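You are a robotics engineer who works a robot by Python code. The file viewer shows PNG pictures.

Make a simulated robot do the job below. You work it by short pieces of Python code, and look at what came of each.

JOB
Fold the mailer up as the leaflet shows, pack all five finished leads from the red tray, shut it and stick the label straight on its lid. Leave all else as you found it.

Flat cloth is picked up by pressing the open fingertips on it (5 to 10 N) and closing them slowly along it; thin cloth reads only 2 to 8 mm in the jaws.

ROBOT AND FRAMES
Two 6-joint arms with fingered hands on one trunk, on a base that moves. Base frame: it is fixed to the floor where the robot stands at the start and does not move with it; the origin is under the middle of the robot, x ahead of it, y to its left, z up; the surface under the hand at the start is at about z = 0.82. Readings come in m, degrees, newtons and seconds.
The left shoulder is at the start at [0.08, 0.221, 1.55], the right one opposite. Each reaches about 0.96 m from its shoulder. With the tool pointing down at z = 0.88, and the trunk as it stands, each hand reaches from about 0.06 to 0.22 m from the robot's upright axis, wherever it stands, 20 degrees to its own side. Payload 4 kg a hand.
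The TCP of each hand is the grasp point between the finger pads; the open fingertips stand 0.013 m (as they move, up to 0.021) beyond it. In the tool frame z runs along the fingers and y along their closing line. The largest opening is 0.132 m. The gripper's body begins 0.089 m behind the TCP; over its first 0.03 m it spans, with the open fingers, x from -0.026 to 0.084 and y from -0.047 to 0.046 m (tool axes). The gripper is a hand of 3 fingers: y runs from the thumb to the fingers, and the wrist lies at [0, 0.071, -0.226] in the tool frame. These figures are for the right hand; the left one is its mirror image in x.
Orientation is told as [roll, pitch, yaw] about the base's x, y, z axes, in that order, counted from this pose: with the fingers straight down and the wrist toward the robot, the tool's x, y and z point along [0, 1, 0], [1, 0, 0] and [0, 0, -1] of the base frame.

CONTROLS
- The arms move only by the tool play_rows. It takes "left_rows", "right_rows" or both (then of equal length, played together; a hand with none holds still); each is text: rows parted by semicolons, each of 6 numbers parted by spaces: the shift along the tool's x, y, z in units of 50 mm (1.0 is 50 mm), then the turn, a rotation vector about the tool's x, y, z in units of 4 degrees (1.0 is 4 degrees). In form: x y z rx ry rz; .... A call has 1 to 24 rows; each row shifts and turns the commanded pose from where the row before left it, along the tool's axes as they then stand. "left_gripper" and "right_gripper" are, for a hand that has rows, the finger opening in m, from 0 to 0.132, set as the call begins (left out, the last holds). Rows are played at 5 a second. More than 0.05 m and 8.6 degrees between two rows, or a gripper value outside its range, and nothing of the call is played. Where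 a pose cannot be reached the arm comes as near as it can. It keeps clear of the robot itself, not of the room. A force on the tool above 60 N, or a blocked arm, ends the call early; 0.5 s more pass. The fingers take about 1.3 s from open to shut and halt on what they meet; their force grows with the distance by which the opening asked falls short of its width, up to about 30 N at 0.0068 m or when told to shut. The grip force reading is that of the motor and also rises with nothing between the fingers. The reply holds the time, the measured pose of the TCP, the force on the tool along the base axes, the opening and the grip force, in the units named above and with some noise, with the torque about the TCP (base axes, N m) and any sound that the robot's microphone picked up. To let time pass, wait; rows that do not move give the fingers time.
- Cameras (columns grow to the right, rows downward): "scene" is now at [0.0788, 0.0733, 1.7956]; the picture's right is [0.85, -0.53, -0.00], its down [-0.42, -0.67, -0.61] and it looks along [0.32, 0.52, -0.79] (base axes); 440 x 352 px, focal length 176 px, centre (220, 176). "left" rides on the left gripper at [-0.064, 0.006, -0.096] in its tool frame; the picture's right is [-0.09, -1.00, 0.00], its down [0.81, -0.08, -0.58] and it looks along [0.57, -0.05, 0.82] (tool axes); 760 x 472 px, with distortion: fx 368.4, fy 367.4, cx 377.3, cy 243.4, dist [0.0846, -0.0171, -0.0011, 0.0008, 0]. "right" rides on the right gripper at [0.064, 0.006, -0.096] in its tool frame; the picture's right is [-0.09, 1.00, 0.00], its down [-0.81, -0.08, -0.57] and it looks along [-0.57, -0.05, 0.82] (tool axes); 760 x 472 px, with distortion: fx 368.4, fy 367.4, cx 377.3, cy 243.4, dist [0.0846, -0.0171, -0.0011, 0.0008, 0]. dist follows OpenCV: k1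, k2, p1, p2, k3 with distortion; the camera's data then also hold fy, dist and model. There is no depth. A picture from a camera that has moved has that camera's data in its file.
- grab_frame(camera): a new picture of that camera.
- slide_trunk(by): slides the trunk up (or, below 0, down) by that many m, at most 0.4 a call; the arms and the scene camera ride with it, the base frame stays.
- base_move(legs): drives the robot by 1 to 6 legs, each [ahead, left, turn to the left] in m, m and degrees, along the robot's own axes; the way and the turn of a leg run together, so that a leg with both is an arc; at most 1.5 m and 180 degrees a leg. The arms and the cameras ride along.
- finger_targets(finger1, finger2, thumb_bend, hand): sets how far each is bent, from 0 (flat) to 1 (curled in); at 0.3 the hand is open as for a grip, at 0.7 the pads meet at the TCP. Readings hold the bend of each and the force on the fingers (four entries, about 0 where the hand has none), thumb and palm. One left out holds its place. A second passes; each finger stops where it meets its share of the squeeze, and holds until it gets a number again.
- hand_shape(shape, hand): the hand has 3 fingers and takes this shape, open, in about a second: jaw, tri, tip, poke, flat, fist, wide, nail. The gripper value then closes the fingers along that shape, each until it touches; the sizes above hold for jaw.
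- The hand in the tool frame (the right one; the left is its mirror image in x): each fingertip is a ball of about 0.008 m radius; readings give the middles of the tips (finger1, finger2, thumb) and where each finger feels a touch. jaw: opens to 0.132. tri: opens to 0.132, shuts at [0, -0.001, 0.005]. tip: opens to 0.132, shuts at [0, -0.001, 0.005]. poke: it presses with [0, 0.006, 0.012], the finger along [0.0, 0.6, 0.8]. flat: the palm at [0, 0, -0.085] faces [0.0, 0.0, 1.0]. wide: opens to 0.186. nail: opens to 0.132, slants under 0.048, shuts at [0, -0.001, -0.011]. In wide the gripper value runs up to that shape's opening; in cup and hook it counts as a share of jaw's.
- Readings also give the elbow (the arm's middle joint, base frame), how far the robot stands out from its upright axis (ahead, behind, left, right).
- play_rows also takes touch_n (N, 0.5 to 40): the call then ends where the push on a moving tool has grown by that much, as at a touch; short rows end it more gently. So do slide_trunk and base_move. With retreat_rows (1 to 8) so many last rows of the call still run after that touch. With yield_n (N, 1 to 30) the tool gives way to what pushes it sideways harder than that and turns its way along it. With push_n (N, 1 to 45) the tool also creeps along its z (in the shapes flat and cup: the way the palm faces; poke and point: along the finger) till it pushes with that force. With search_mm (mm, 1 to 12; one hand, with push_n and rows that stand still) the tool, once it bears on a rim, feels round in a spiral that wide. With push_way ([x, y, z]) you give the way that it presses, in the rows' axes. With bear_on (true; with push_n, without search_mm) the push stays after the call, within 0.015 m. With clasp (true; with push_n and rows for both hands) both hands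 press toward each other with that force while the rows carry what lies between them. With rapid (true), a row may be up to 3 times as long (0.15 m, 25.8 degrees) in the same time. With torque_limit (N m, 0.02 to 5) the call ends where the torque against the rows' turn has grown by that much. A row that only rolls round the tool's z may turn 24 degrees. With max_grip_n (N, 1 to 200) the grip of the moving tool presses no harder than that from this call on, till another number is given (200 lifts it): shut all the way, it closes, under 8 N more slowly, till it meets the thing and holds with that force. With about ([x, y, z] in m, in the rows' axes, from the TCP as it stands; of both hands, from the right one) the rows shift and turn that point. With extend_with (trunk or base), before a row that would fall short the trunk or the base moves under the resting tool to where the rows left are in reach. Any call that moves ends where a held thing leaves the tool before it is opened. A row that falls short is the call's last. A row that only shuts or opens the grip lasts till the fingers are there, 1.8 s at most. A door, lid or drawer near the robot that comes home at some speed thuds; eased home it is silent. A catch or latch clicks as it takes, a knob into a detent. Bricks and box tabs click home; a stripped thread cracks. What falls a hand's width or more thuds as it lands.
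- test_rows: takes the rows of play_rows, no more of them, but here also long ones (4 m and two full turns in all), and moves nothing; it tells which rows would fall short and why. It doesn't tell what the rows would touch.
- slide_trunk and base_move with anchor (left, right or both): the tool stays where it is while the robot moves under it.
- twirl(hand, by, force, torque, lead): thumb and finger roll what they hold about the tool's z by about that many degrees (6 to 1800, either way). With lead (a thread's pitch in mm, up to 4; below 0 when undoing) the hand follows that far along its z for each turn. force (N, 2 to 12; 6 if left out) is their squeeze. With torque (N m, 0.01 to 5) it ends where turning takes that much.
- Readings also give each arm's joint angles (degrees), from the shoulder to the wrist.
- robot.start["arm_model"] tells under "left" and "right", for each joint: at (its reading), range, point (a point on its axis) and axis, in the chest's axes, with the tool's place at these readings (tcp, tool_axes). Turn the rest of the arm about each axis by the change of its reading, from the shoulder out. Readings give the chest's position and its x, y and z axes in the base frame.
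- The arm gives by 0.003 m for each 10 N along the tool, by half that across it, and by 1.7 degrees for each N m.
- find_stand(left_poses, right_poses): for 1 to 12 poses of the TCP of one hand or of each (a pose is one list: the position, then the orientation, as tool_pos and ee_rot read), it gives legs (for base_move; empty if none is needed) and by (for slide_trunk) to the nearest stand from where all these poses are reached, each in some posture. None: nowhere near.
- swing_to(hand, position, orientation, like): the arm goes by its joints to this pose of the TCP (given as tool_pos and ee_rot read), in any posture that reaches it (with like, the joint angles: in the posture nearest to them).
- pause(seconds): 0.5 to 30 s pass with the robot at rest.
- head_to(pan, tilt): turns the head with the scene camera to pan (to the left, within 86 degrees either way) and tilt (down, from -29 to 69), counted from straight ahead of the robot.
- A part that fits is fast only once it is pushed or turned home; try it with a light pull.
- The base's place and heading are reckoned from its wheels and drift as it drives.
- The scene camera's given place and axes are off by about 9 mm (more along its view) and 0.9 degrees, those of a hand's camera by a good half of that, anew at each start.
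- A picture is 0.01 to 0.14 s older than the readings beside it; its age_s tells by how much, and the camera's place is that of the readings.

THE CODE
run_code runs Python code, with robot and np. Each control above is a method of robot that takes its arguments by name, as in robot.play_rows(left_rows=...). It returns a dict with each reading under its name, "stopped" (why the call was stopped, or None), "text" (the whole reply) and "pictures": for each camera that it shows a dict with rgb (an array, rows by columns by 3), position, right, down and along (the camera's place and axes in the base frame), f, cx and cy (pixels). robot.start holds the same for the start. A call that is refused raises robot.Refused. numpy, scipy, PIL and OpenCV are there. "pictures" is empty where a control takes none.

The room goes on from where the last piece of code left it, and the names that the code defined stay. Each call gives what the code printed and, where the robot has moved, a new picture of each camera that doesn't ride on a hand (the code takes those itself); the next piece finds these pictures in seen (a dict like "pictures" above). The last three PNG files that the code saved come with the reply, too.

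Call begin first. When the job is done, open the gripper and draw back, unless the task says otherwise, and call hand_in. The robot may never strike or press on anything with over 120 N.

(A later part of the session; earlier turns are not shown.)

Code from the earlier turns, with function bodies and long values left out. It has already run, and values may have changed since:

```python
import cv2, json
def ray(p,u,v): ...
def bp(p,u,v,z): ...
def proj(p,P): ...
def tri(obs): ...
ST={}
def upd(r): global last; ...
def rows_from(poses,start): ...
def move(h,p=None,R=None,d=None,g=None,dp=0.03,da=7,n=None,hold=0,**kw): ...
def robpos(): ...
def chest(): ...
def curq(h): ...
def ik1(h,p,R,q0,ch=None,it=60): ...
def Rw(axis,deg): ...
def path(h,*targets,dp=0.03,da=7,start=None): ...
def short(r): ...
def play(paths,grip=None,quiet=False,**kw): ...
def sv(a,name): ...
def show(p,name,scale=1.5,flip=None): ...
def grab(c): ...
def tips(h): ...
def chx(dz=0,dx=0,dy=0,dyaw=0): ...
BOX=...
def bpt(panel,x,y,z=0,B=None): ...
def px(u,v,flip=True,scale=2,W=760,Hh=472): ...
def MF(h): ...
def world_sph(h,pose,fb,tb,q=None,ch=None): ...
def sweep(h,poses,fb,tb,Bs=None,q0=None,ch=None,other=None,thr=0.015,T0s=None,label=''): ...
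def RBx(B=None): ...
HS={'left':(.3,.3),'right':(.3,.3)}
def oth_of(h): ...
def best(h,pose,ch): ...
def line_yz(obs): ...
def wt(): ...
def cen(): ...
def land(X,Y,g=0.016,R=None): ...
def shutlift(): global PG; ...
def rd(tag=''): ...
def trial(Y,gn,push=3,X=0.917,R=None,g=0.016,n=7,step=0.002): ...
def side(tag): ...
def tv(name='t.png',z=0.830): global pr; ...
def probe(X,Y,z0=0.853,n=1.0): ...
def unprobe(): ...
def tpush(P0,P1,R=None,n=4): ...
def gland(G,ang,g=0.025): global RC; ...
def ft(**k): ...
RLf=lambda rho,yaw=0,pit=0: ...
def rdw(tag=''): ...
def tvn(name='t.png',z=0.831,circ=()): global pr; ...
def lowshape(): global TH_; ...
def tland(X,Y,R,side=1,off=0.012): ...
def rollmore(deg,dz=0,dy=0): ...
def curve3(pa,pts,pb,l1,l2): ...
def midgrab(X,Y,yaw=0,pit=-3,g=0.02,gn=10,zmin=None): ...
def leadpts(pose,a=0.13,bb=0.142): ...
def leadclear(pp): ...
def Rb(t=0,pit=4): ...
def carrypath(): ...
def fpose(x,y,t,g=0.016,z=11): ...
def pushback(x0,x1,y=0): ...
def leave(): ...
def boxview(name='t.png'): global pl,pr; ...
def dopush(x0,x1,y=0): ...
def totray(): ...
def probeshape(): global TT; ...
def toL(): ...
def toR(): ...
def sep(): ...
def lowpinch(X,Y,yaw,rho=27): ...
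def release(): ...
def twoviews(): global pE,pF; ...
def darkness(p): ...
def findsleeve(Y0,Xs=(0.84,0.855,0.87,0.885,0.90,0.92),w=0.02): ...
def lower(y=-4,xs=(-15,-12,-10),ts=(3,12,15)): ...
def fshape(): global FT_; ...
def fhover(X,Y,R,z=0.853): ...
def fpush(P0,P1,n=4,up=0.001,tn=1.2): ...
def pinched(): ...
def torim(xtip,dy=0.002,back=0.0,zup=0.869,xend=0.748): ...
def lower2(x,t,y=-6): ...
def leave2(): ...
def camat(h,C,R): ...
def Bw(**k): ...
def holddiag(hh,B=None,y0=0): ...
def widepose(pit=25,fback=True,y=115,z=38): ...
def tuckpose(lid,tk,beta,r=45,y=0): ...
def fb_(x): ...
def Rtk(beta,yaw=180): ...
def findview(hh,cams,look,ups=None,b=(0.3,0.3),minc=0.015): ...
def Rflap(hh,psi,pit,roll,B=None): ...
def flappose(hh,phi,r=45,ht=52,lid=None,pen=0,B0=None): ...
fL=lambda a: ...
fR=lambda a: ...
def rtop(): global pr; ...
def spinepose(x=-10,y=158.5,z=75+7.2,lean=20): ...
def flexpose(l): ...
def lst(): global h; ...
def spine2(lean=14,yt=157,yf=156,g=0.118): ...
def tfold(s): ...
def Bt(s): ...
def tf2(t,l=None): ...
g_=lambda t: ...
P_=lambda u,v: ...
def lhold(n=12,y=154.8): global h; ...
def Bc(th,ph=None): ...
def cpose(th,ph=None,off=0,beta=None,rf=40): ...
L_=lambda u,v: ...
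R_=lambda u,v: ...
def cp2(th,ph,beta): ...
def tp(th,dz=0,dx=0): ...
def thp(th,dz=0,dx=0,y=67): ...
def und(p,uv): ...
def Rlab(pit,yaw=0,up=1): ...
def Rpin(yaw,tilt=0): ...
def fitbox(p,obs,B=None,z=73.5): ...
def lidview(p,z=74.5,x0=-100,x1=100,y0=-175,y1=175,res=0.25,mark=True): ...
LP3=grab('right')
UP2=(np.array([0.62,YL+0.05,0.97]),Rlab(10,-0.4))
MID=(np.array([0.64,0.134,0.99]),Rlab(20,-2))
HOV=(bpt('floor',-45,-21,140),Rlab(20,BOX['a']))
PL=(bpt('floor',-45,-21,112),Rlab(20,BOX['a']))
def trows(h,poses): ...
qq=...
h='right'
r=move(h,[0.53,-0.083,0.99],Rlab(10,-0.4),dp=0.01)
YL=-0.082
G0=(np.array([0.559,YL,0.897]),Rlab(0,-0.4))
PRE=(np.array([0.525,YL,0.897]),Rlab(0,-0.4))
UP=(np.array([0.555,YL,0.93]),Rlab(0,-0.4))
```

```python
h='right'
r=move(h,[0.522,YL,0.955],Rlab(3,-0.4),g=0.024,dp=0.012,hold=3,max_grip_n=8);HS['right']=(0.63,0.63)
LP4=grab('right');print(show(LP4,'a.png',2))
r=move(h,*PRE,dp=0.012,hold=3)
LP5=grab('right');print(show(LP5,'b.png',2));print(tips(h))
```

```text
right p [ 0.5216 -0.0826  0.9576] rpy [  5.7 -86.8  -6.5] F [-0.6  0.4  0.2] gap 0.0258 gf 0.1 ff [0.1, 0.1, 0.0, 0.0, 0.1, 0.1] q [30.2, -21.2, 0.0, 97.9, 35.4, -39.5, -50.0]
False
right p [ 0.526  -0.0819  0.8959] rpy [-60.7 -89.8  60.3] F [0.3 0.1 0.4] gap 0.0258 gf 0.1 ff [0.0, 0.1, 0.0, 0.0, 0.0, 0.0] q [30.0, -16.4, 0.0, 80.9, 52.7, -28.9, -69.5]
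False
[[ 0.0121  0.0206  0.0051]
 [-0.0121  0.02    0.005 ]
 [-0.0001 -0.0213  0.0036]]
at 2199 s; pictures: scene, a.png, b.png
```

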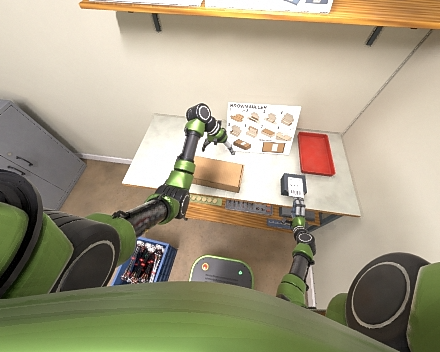

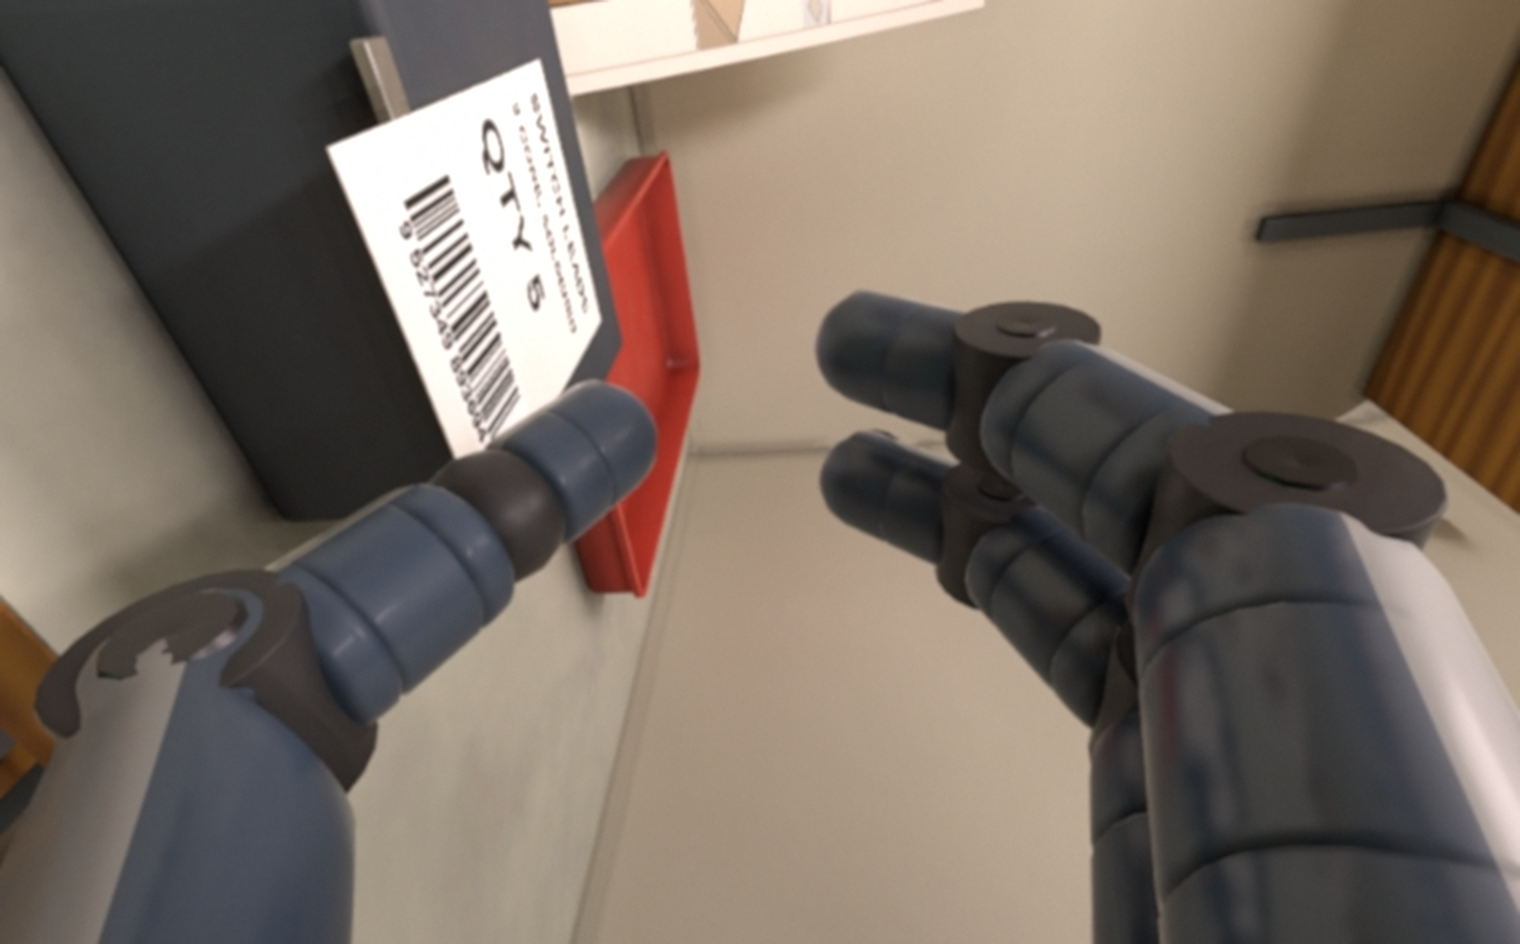

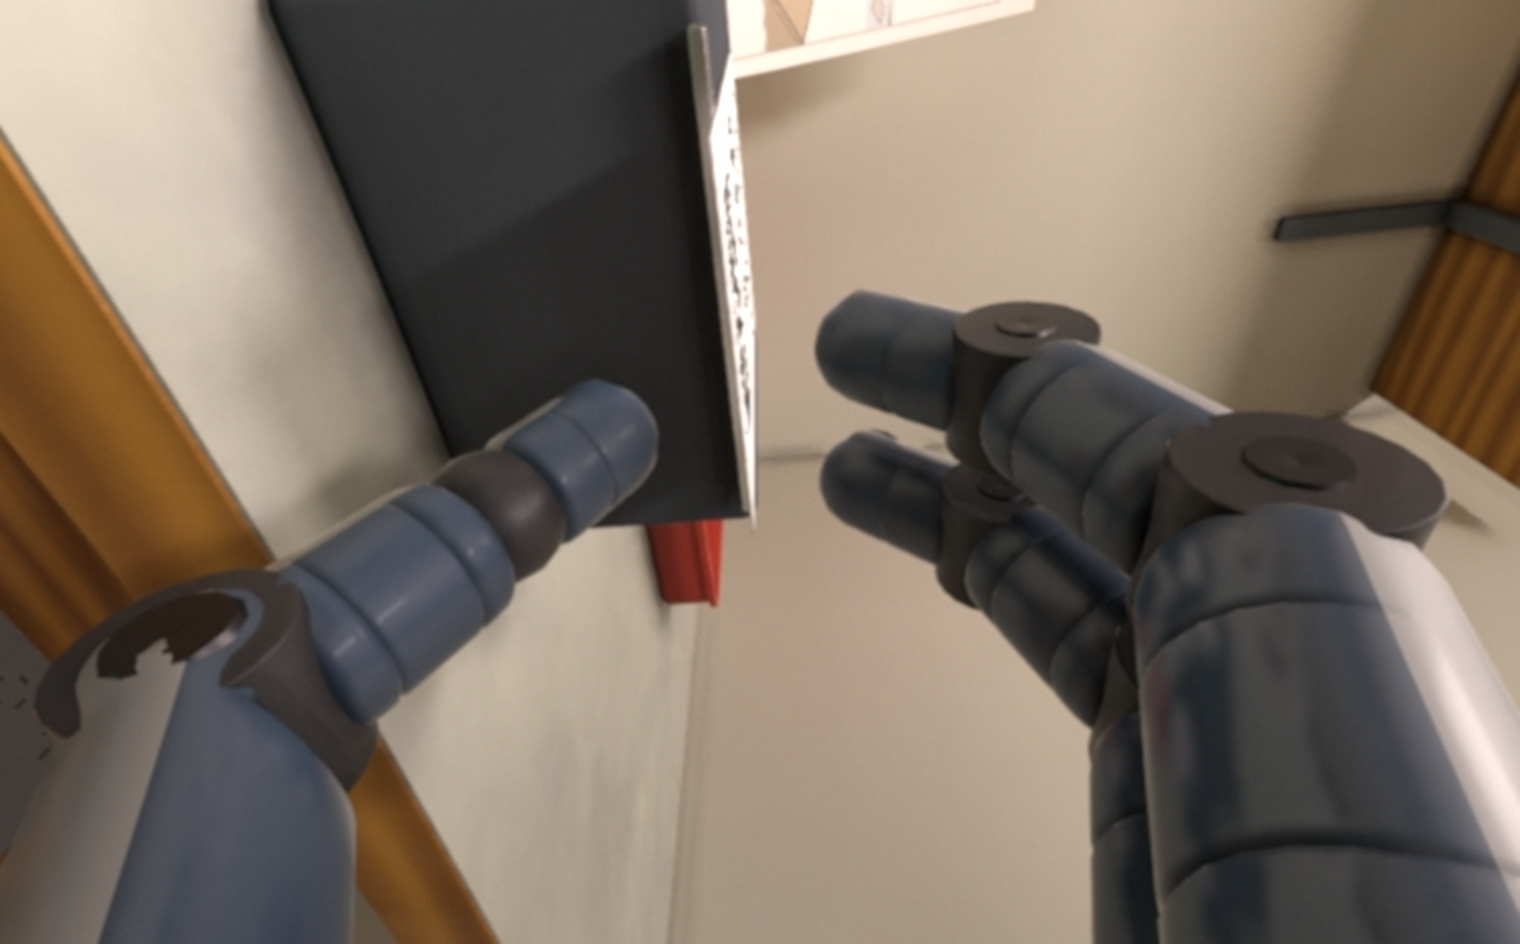

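```python
c4={'NL':(327,148),'FL':(541,59),'FR':(602,319),'bar':(351,40)}
c5={'NL':(709,137),'FL':(731,50),'FR':(757,322),'bar':(690,29)}
for k in c4: print(k,tri([(LP4,*px(*c4[k],False)),(LP5,*px(*c5[k],False))]),bp(LP4,*px(*c4[k],False),0.897))
o,d=ray(LP5,*px(754,528,False));print('NR ray',[ (o+d*(x-o[0])/d[0]).round(4) for x in (0.550,0.553,0.556)])
# fingertip silhouettes vs model
a=cv2.resize(LP5['rgb'].astype(np.uint8),None,fx=2,fy=2,interpolation=cv2.INTER_CUBIC)
for t,rad in zip(wt(),(0.0072,0.0072,0.0085)):
    u,v=(proj(LP5,t)[0]+.5)*2-.5;dd=np.linalg.norm(t-LP5['position']);cv2.circle(a,(int(u),int(v)),int(2*LP5['f']*rad/dd),(0,255,255),1)
sv(a[200:700,450:1100].copy(),'a.png');print(wt())
```

```text
NL (array([ 0.5509, -0.0435,  0.897 ]), [0.0005, 0.0005]) [ 0.551 -0.043  0.897]
FL (array([ 0.6632, -0.0436,  0.8975]), [0.0002, 0.0002]) [ 0.6649 -0.0436  0.897 ]
FR (array([ 0.6604, -0.1174,  0.8983]), [0.001, 0.001]) [ 0.6651 -0.1183  0.897 ]
bar (array([ 0.5746, -0.0319,  0.8942]), [0.0007, 0.0007]) [ 0.5694 -0.031   0.897 ]
NR ray [array([ 0.55  , -0.1167,  0.8973]), array([ 0.553 , -0.1191,  0.8971]), array([ 0.556 , -0.1215,  0.8969])]
[[ 0.5312 -0.0698  0.9165]
 [ 0.5309 -0.094   0.9159]
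 [ 0.5295 -0.0821  0.8746]]
at 2199 s; pictures: a.png
```

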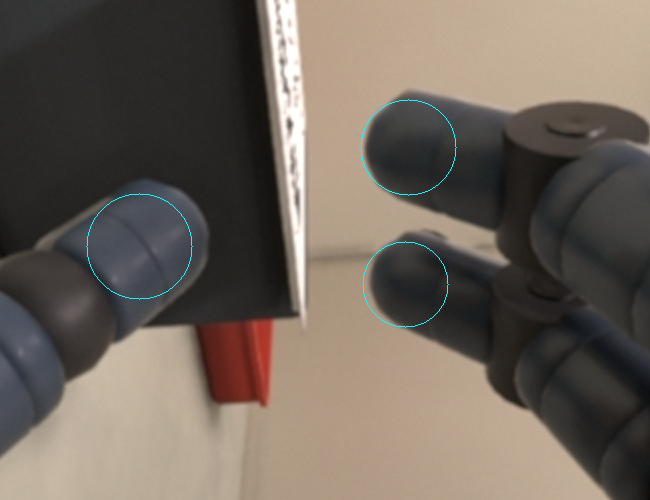

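```python
h='right'
G0=(np.array([0.559,-0.081,0.8958]),Rlab(0,-0.3))
r=move(h,*G0,dp=0.005,touch_n=2.5)
r=move(h,*G0,g=0.009,hold=4)
LP6=grab('right');show(LP6,'a.png',2,flip=False);print(tips(h),wt())
```

```text
right p [ 0.5594 -0.0802  0.8956] rpy [-175.4  -89.8  175.2] F [-0.1  1.1  0.6] gap 0.0258 gf 0.0 ff [0.1, 0.0, 0.0, 0.0, 0.0, 0.0] q [26.3, -12.2, 0.0, 77.0, 50.7, -26.7, -65.4]
right p [ 0.5593 -0.0806  0.8959] rpy [ 174.7  -89.8 -174.8] F [-0.5  0.5  1.1] gap 0.0091 gf 0.1 ff [0.0, 0.1, 0.1, 0.0, 0.0, 0.0] q [26.4, -12.2, 0.0, 77.1, 50.6, -26.8, -65.3]
[[ 0.0119  0.0123  0.0056]
 [-0.0122  0.0131  0.0045]
 [ 0.0006 -0.0141  0.0034]] [[ 0.5649 -0.0687  0.9082]
 [ 0.5637 -0.0928  0.909 ]
 [ 0.5628 -0.08    0.8818]]
at 2203 s; pictures: scene, a.png
```

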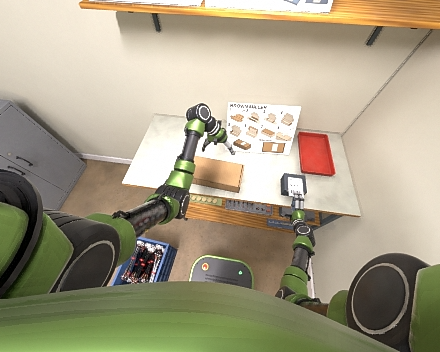

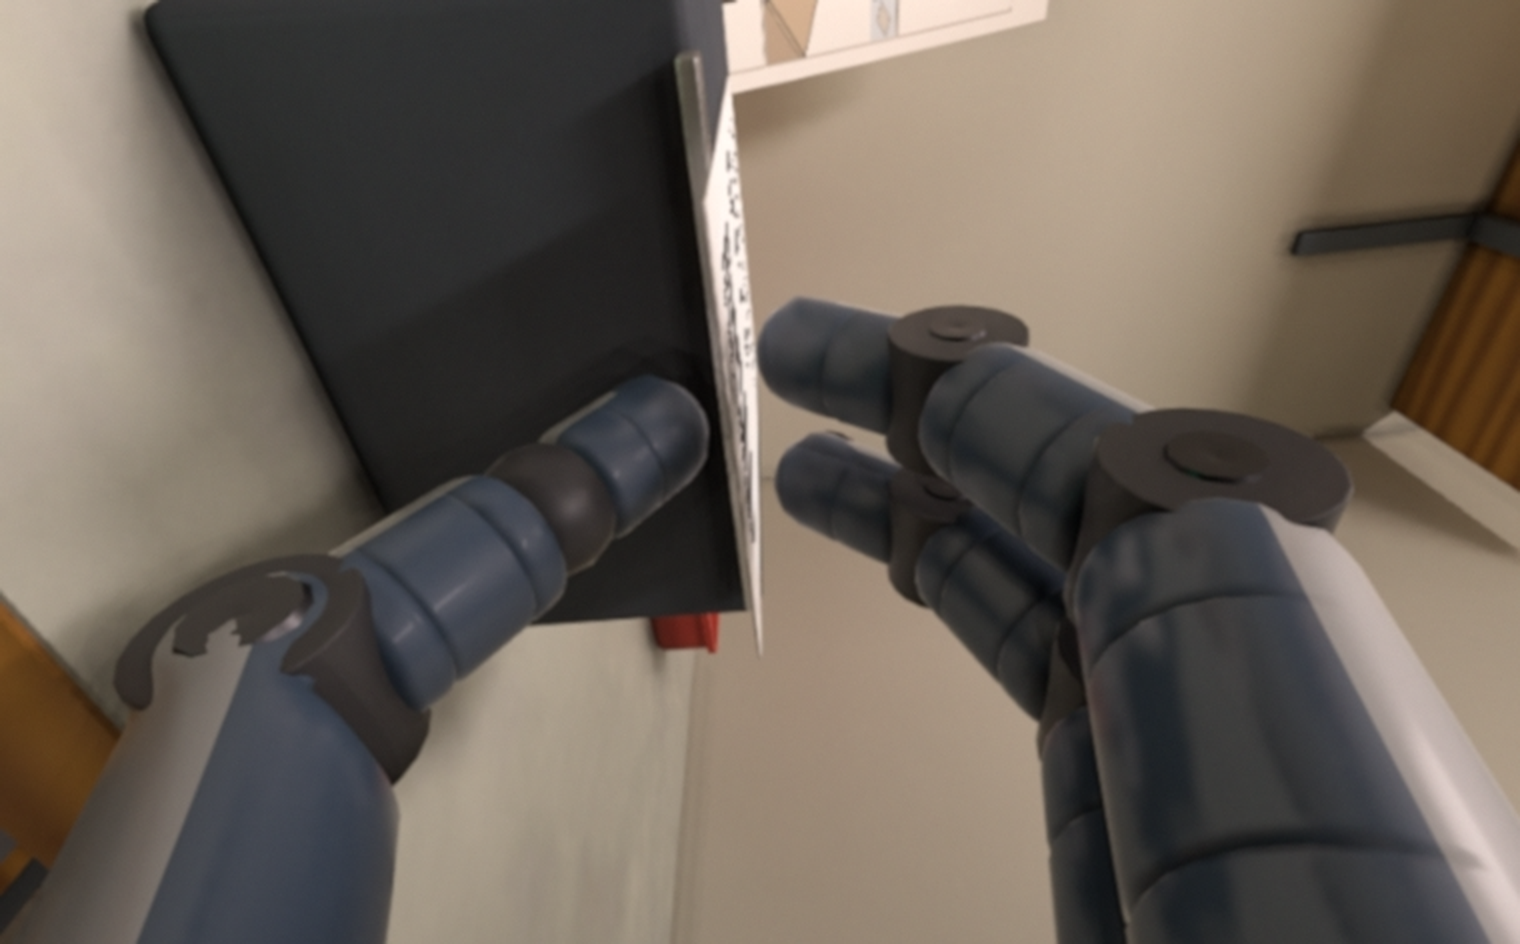

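```python
h='right'
r=move(h,*G0,g=0.0,hold=8,max_grip_n=7)
LP7=grab('right');show(LP7,'a.png',2,flip=False);print(tips(h),last['right_touch'],last['right_bend'],MF('right'))
```

```text
right p [ 0.5578 -0.081   0.8957] rpy [ -7.3 -89.7   7.2] F [0.2 1.3 0.6] gap 0.0 gf 6.7 ff [3.4, 3.9, 0.1, 0.0, 7.3, 0.0] q [26.5, -12.3, 0.0, 77.7, 48.9, -27.4, -63.7]
[[ 0.0119  0.0059  0.0042]
 [-0.0111  0.0066  0.0051]
 [-0.0002 -0.0068  0.0039]] [[0.0113, -0.0003, 0.0054], [-0.0117, 0.0003, 0.0052], [-0.0005, -0.0011, 0.004]] [0.71, 0.71, 0.7] [0.48 0.53 0.  ]
at 2204 s; pictures: scene, a.png
```

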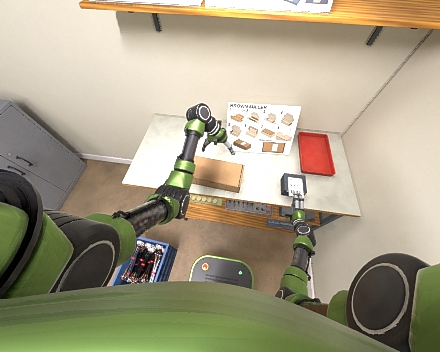

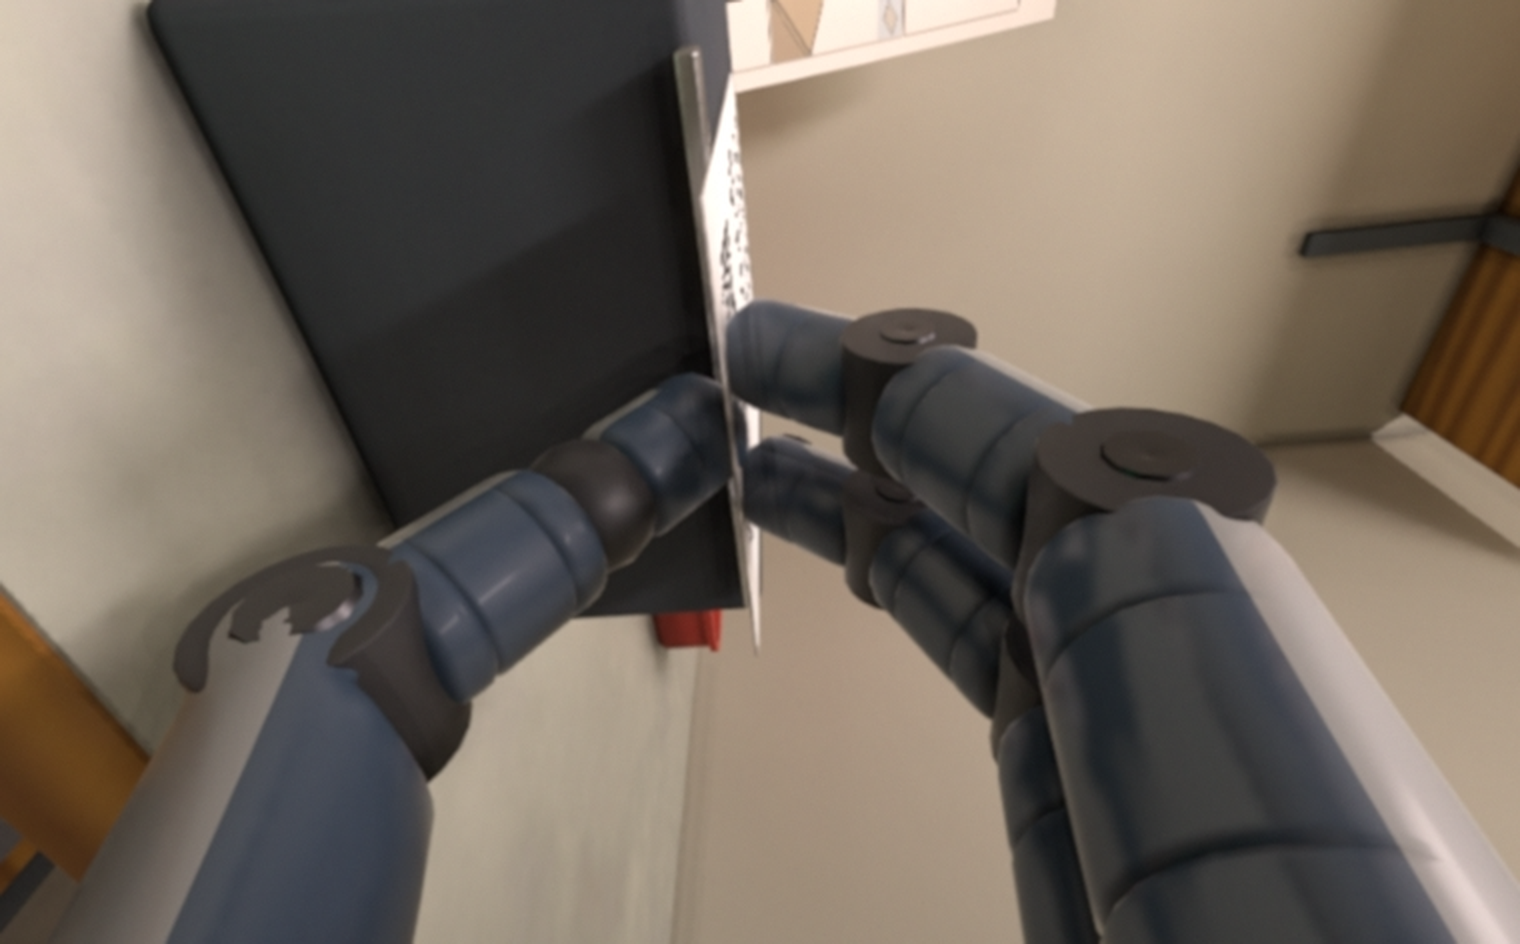

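```python
h='right'
r=move(h,d=[-0.004,0,0.004],dp=0.001,hold=3,touch_n=4);print(MF('right'),last['right_touch'])
LP8=grab('right');show(LP8,'a.png',2,flip=False)
```

```text
right p [ 0.5546 -0.0817  0.9004] rpy [ -4.1 -89.6   4. ] F [ 0.2  0.4 -0.9] gap 0.0 gf 7.5 ff [3.5, 3.7, 0.0, 0.0, 7.3, 0.0] q [26.9, -13.2, 0.0, 79.3, 48.1, -28.1, -63.0]
[-0.17  0.34 -0.29] [[0.0119, -0.0009, 0.0053], [-0.0107, -0.0003, 0.0049], [0.0004, -0.0005, 0.0037]]
at 2206 s; pictures: scene, a.png
```

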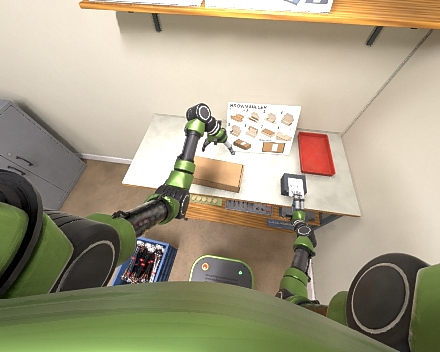

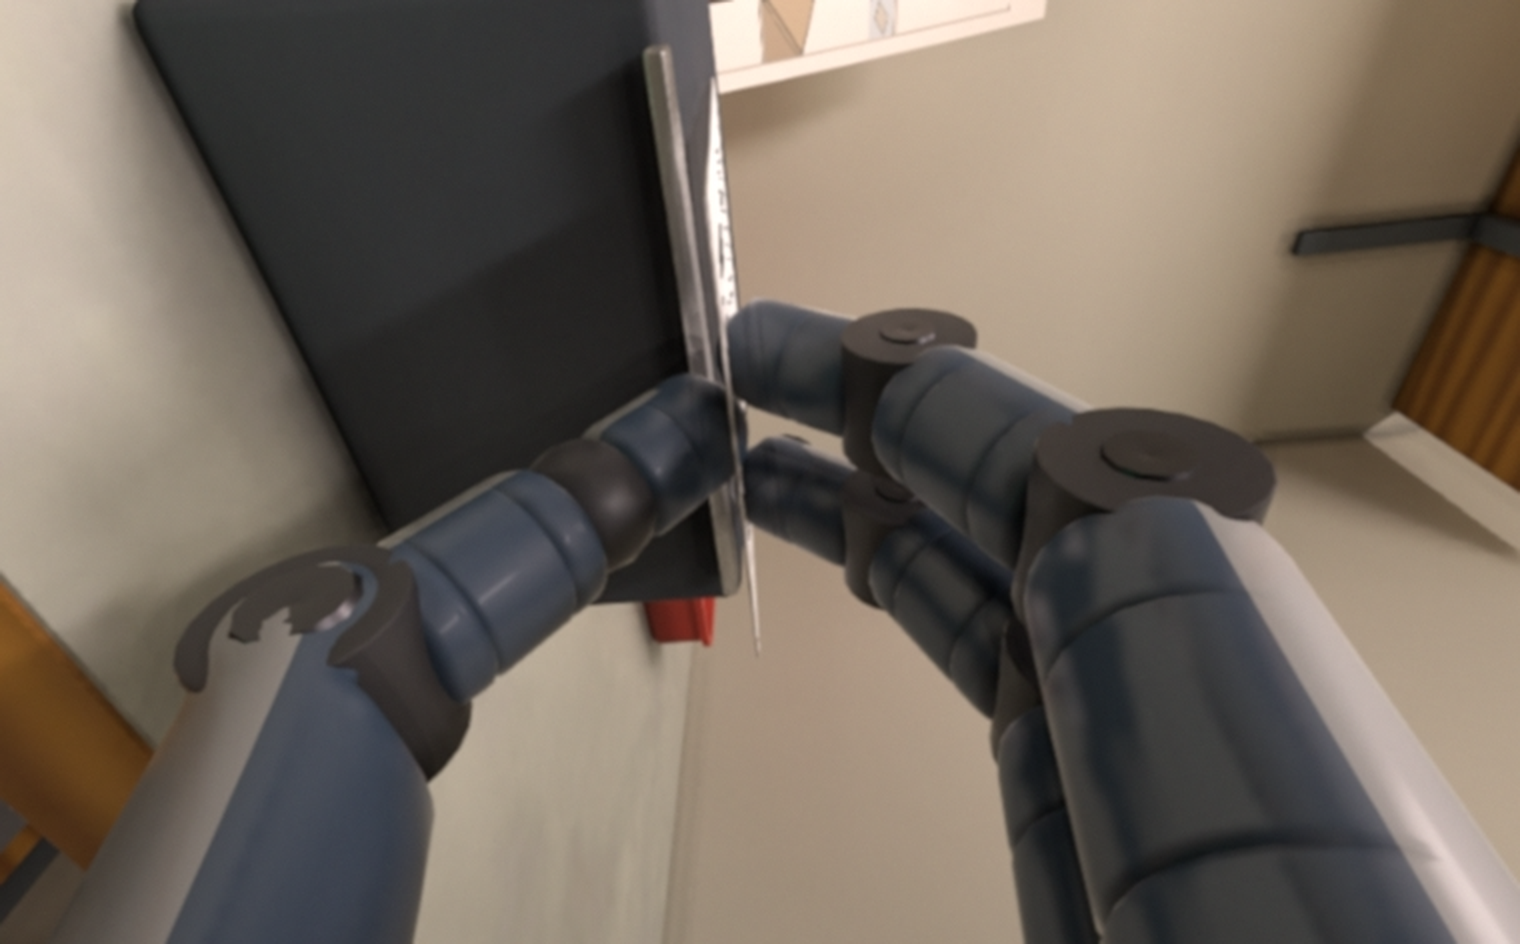

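```python
h='right'
r=move(h,d=[-0.003,0,0.012],dp=0.002,hold=2,touch_n=4);print(MF('right'),last['right_touch'])
LP8=grab('right');show(LP8,'a.png',1.5,flip=False)
if not r['stopped']:
    r=move(h,d=[0.004,0,0.02],dp=0.004,hold=3,touch_n=4);print(MF('right'),last['right_touch'])
    LP9=grab('right');show(LP9,'b.png',1.5,flip=False)
```

```text
right p [ 0.5507 -0.0819  0.9123] rpy [ -4.9 -89.7   4.7] F [-0.9 -0.4 -0.1] gap 0.0 gf 6.7 ff [3.5, 3.7, 0.0, 0.1, 7.1, 0.0] q [27.3, -14.6, 0.0, 82.7, 45.7, -29.8, -60.5]
[-0.14 -0.06 -0.14] [[0.0124, 0.0002, 0.0043], [-0.0113, 0.0, 0.0046], [0.0004, -0.0008, 0.0041]]
right p [ 0.5528 -0.0812  0.9322] rpy [ -6.2 -89.7   6.1] F [-0.4 -0.5 -0.1] gap 0.0 gf 6.1 ff [3.4, 3.7, 0.1, 0.0, 7.2, 0.1] q [26.8, -15.6, 0.0, 87.2, 41.4, -32.0, -55.2]
[-0.27  0.13 -0.5 ] [[0.0115, 0.0005, 0.0051], [-0.0109, -0.0002, 0.0054], [0.0006, -0.0005, 0.0043]]
at 2210 s; pictures: scene, a.png, b.png
```

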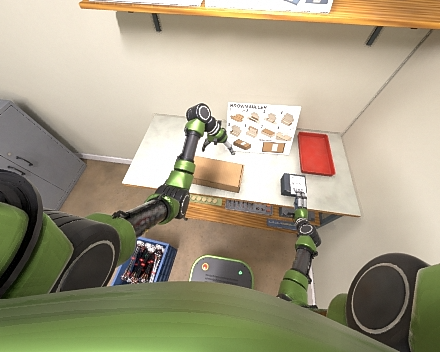

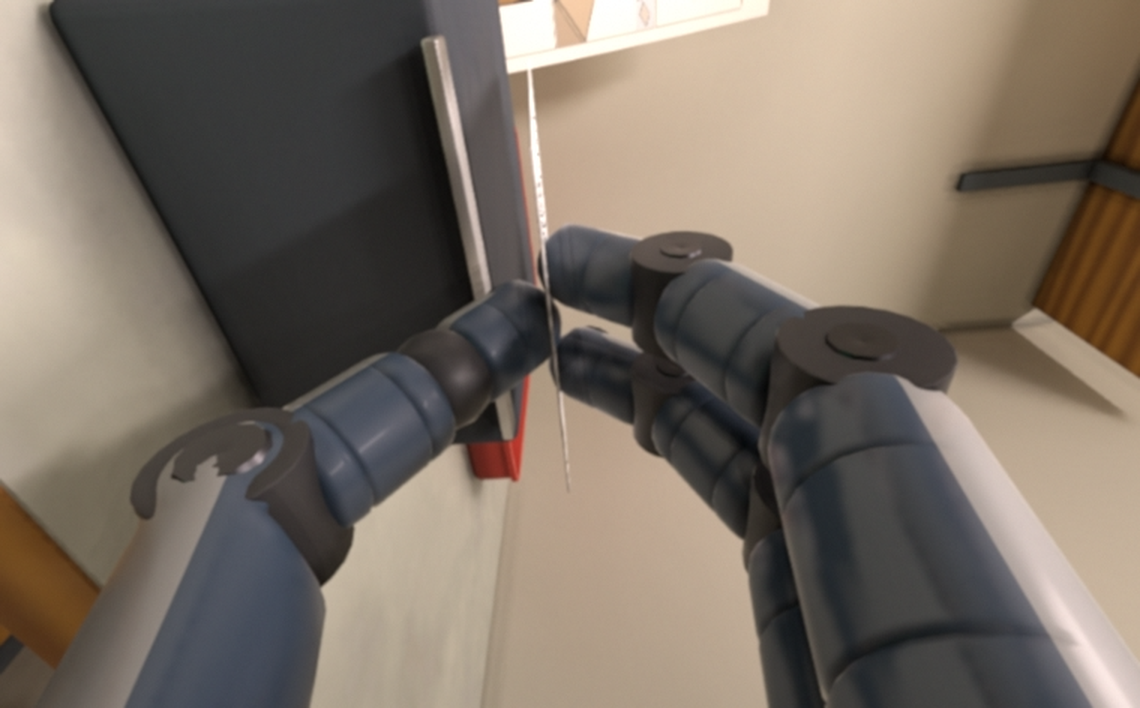

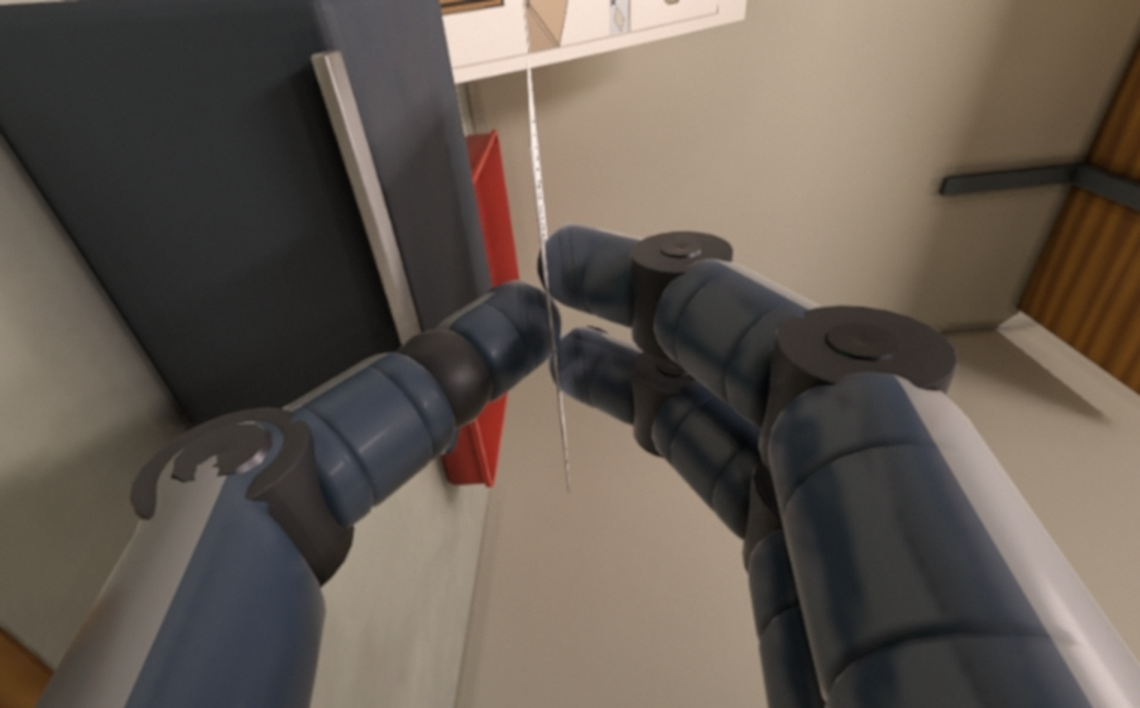

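```python
h='left'
r=move(h,bpt('floor',62,-10,225),Rpin(90,8),dp=0.015,hold=3)
BP2=grab('left');fl=show(BP2,'a.png',2);sv(lidview(BP2),'b.png');h='right'
```

```text
left p [0.7144 0.3514 1.0491] rpy [-7.7  0.1 85.4] F [-0.2 -0.3 -0.3] gap 0.1315 gf 0.0 ff [0.1, 0.1, 0.1, 0.0, 0.0, 0.0] q [-4.4, 33.2, 0.0, 71.0, 40.2, -94.5, 94.3]
at 2212 s; pictures: scene, a.png, b.png
```

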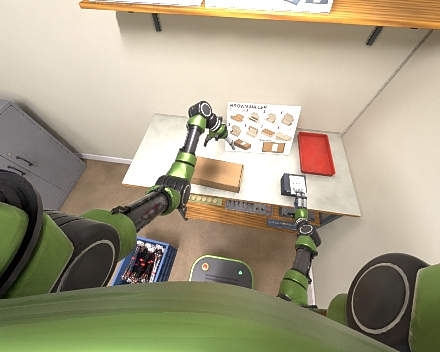

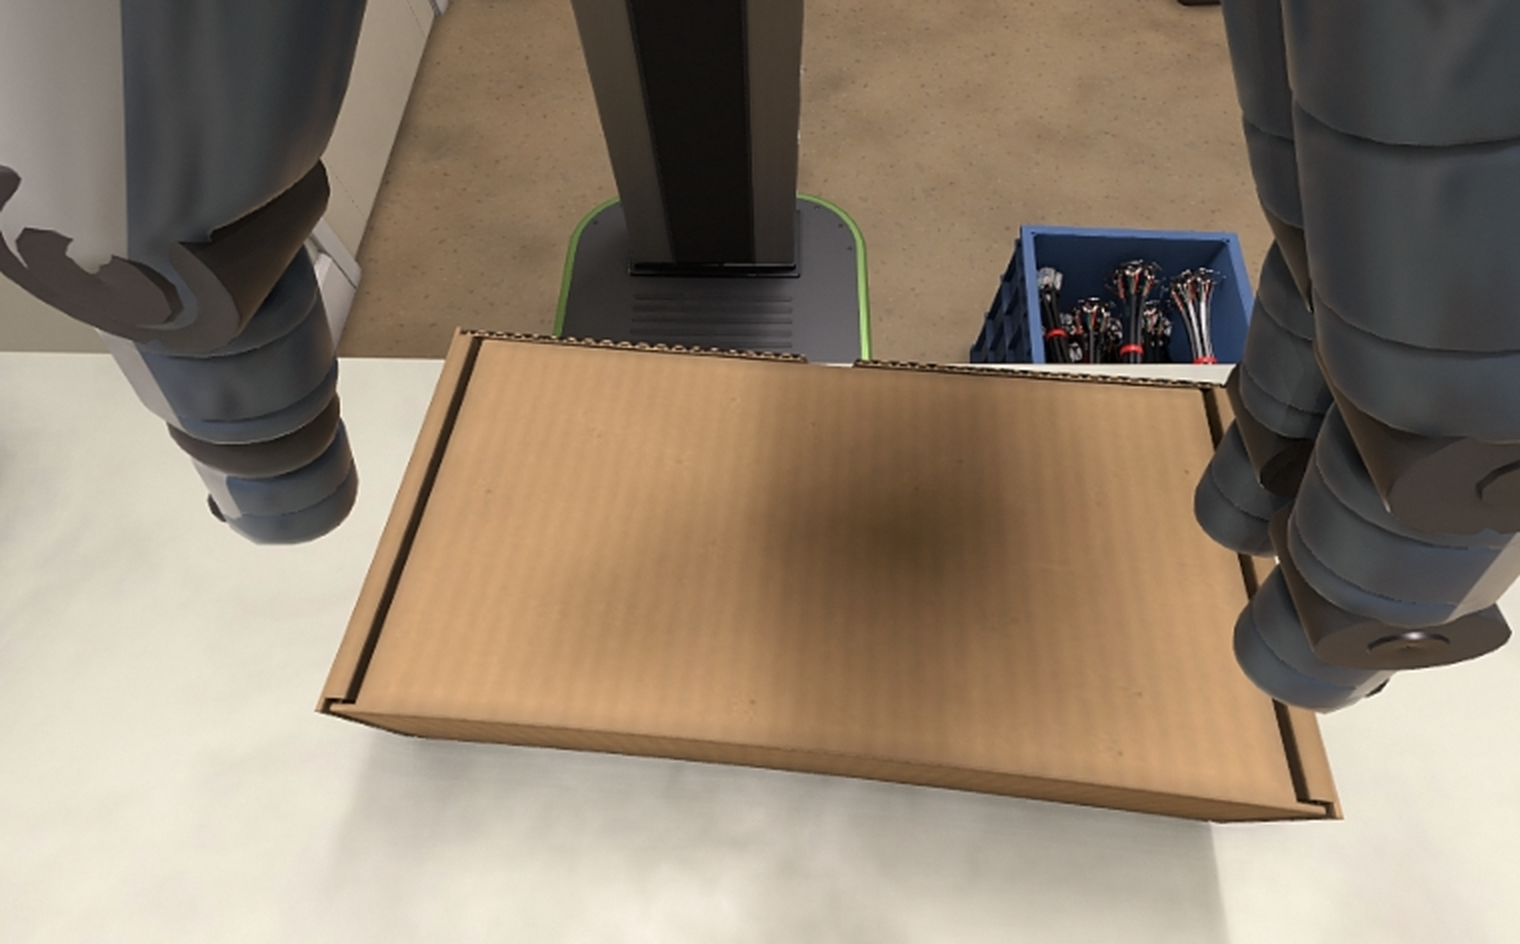

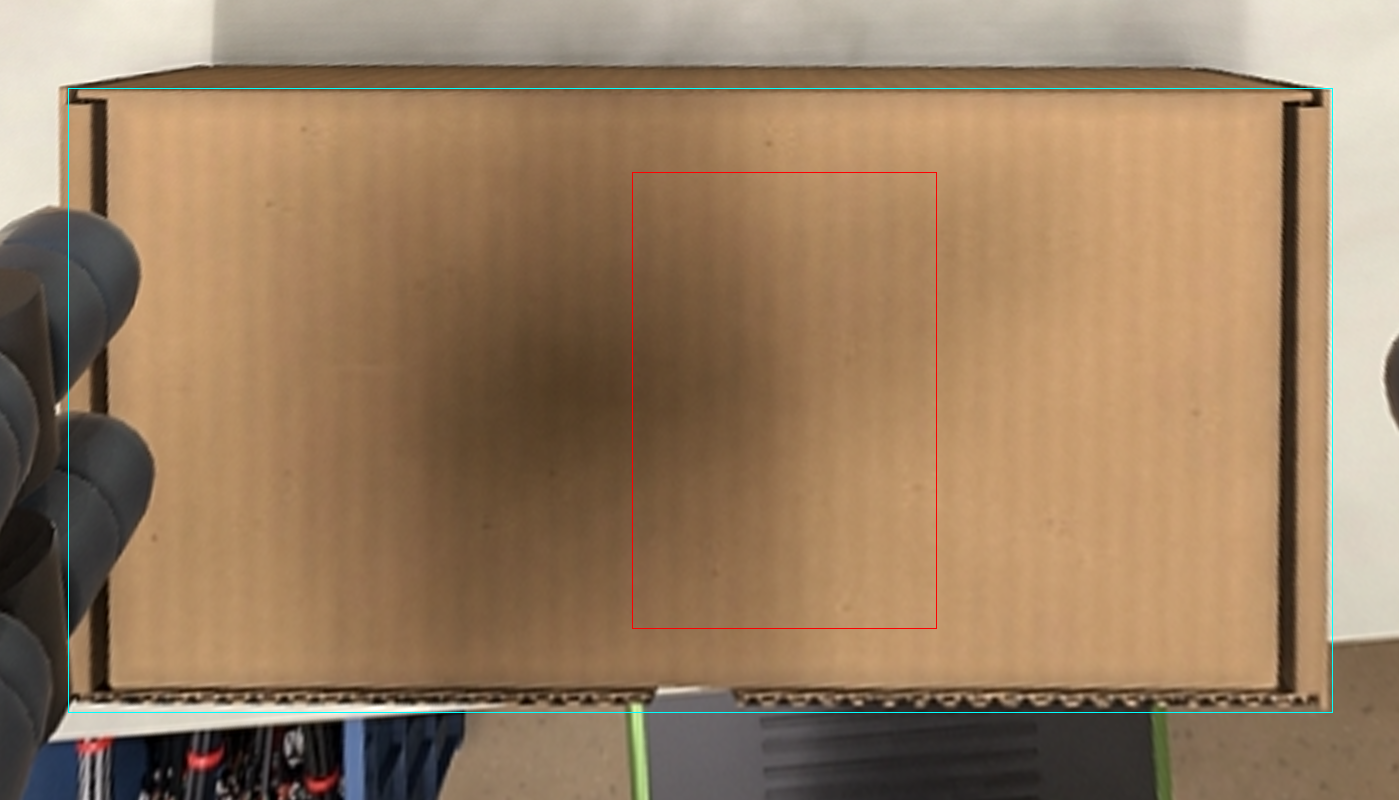

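```python
v=fitbox(BP2,[((78,-158),px(316,711)),((78,158),px(1343,818)),((-78,-158),px(458,327)),((-78,0),px(831,357))])
BOX.update(x=v[0]/1000,y=v[1]/1000,a=v[2])
h='right';HS['right']=(0.7,0.7)
UP2=(np.array([0.59,-0.04,0.97]),Rlab(7,-0.4));MID=(np.array([0.60,0.134,0.985]),Rlab(14,-2));HOV=(bpt('floor',-44,-21,140),Rlab(17,BOX['a']))
pp=path(h,UP2,MID,HOV,dp=0.015,da=3)
sweep(h,pp,0.7,0.7,BOX,other=oth_of(h),thr=0.05)
LC=np.array([[38,0,-7],[-38,0,-7],[-38,-6,107],[38,-6,107]])/1000
Co,ro,no=oth_of(h)
print('label min z',min((p_[0]+LC@p_[1].T)[:,2].min() for p_ in pp),'other',min((np.linalg.norm((p_[0]+LC@p_[1].T)[:,None]-Co[None],axis=2)-ro).min() for p_ in pp))
trows(h,[UP2,MID,HOV])
```

```text
[654.84 369.57  -4.62   0.92] [-0.6 -1.1  0.7 -0.6 -0.2  0.6 -0.   1.6  0.3]
 right q [24, -16, 89, 34, -33, -46] -> [-48, 13, 72, -28, -66, 59] margin 46 minq2 -16 bad [] | t_mid/disp 16@0, t_tip/disp 18@0, t_prox/disp 21@2, wrist/other 31@31, t_prox/front 34@31, t_mid/front 35@31, t_prox/tuck 36@31, t_prox/lid 36@31, t_mid/tuck 37@31, t_mid/lid 37@31, t_prox/sR 41@22, f_tip/disp 41@0, t_prox/pR 42@22, t_prox/iR 42@22, t_mid/sR 42@22, t_mid/pR 43@22, t_mid/iR 43@22, t_prox/eFR 44@22, t_tip/lid 45@31, t_tip/tuck 46@31, t_mid/eFR 46@22, t_prox/dR 46@23, t_tip/front 46@31, forearm/other 47@31, t_mid/dR 47@23
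label min z 0.926278399058889 other 0.09693646846567791
every row is in reach
right fingertips at the last pose, as now bent (base frame): [[0.497, 0.519, 0.968], [0.503, 0.496, 0.968], [0.495, 0.506, 0.956]]
at 2212 s; pictures: scene
```

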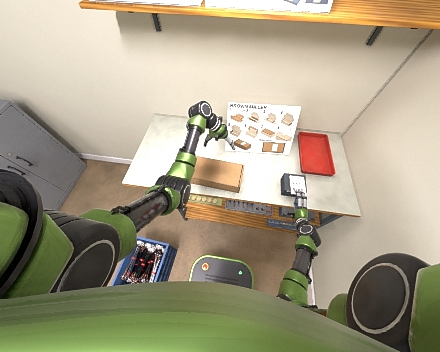

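```python
r=play({h:pp+[pp[-1]]*3});print(last['right_touch'])
BP3=grab('left');fl=show(BP3,'a.png',2)
pr=grab('right');show(pr,'b.png',1.5,flip=False)
PL=(bpt('floor',-44,-21,111),Rlab(17,BOX['a']))
qR,e=ik1('right',*PL,curq('right'));oR=world_sph('right',PL,0.7,0.7,qR)
for yaw,tilt,roll_ in [(90,8,0),(90,0,0),(90,-10,0),(90,0,15),(90,-10,15),(90,-10,25)]:
    R=RBx(BOX)@Rw([1,0,0],-roll_)@RBx(BOX).T@Rpin(yaw,tilt)
    ps_=(bpt('floor',50,-21,88),R)
    sweep('left',[ps_],0.55,0.55,None,other=oR,thr=0.06,label=str((yaw,tilt,roll_))+str(R[:,2].round(2)))
```

```text
right p [0.6126 0.3507 0.9641] rpy [ -0.5 -73.2  -4.6] F [ 0.3 -0.3 -0.3] gap 0.0 gf 7.0 ff [3.3, 3.2, 0.1, 0.1, 6.5, 0.0] q [-47.8, 12.2, 0.0, 73.5, -28.2, -66.7, 59.2]
[[0.0107, 0.0006, 0.0055], [-0.0117, -0.0005, 0.0046], [0.0002, -0.0008, 0.0052]]
(90, 8, 0)[ 0.14 -0.01 -0.99] left q [-5, 34, 47, 41, -76, 79] -> [-5, 34, 47, 41, -76, 79] margin 39 minq2 34 bad [] | elbow/other 14@0, forearm/other 32@0, box/other 42@0
(90, 0, 0)[ 0.  0. -1.] left q [-5, 44, 29, 42, -76, 79] -> [-5, 44, 29, 42, -76, 79] margin 27 minq2 44 bad [] | elbow/other 53@0, box/other 56@0
(90, -10, 0)[-0.17  0.01 -0.98] left q [-5, 46, 27, 39, -83, 86] -> [-5, 46, 27, 39, -83, 86] margin 25 minq2 46 bad [0] | 
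(90, 0, 15)[-0.02 -0.26 -0.97] left q [0, 45, 24, 56, -80, 69] -> [0, 45, 24, 56, -80, 69] margin 22 minq2 45 bad [0] | box/other 56@0
(90, -10, 15)[-0.19 -0.24 -0.95] left q [0, 44, 27, 52, -89, 79] -> [0, 44, 27, 52, -89, 79] margin 25 minq2 44 bad [0] | 
(90, -10, 25)[-0.21 -0.4  -0.89] left q [3, 43, 27, 60, -94, 75] -> [3, 43, 27, 60, -94, 75] margin 21 minq2 43 bad [0] |
at 2220 s; pictures: scene, a.png, b.png
```

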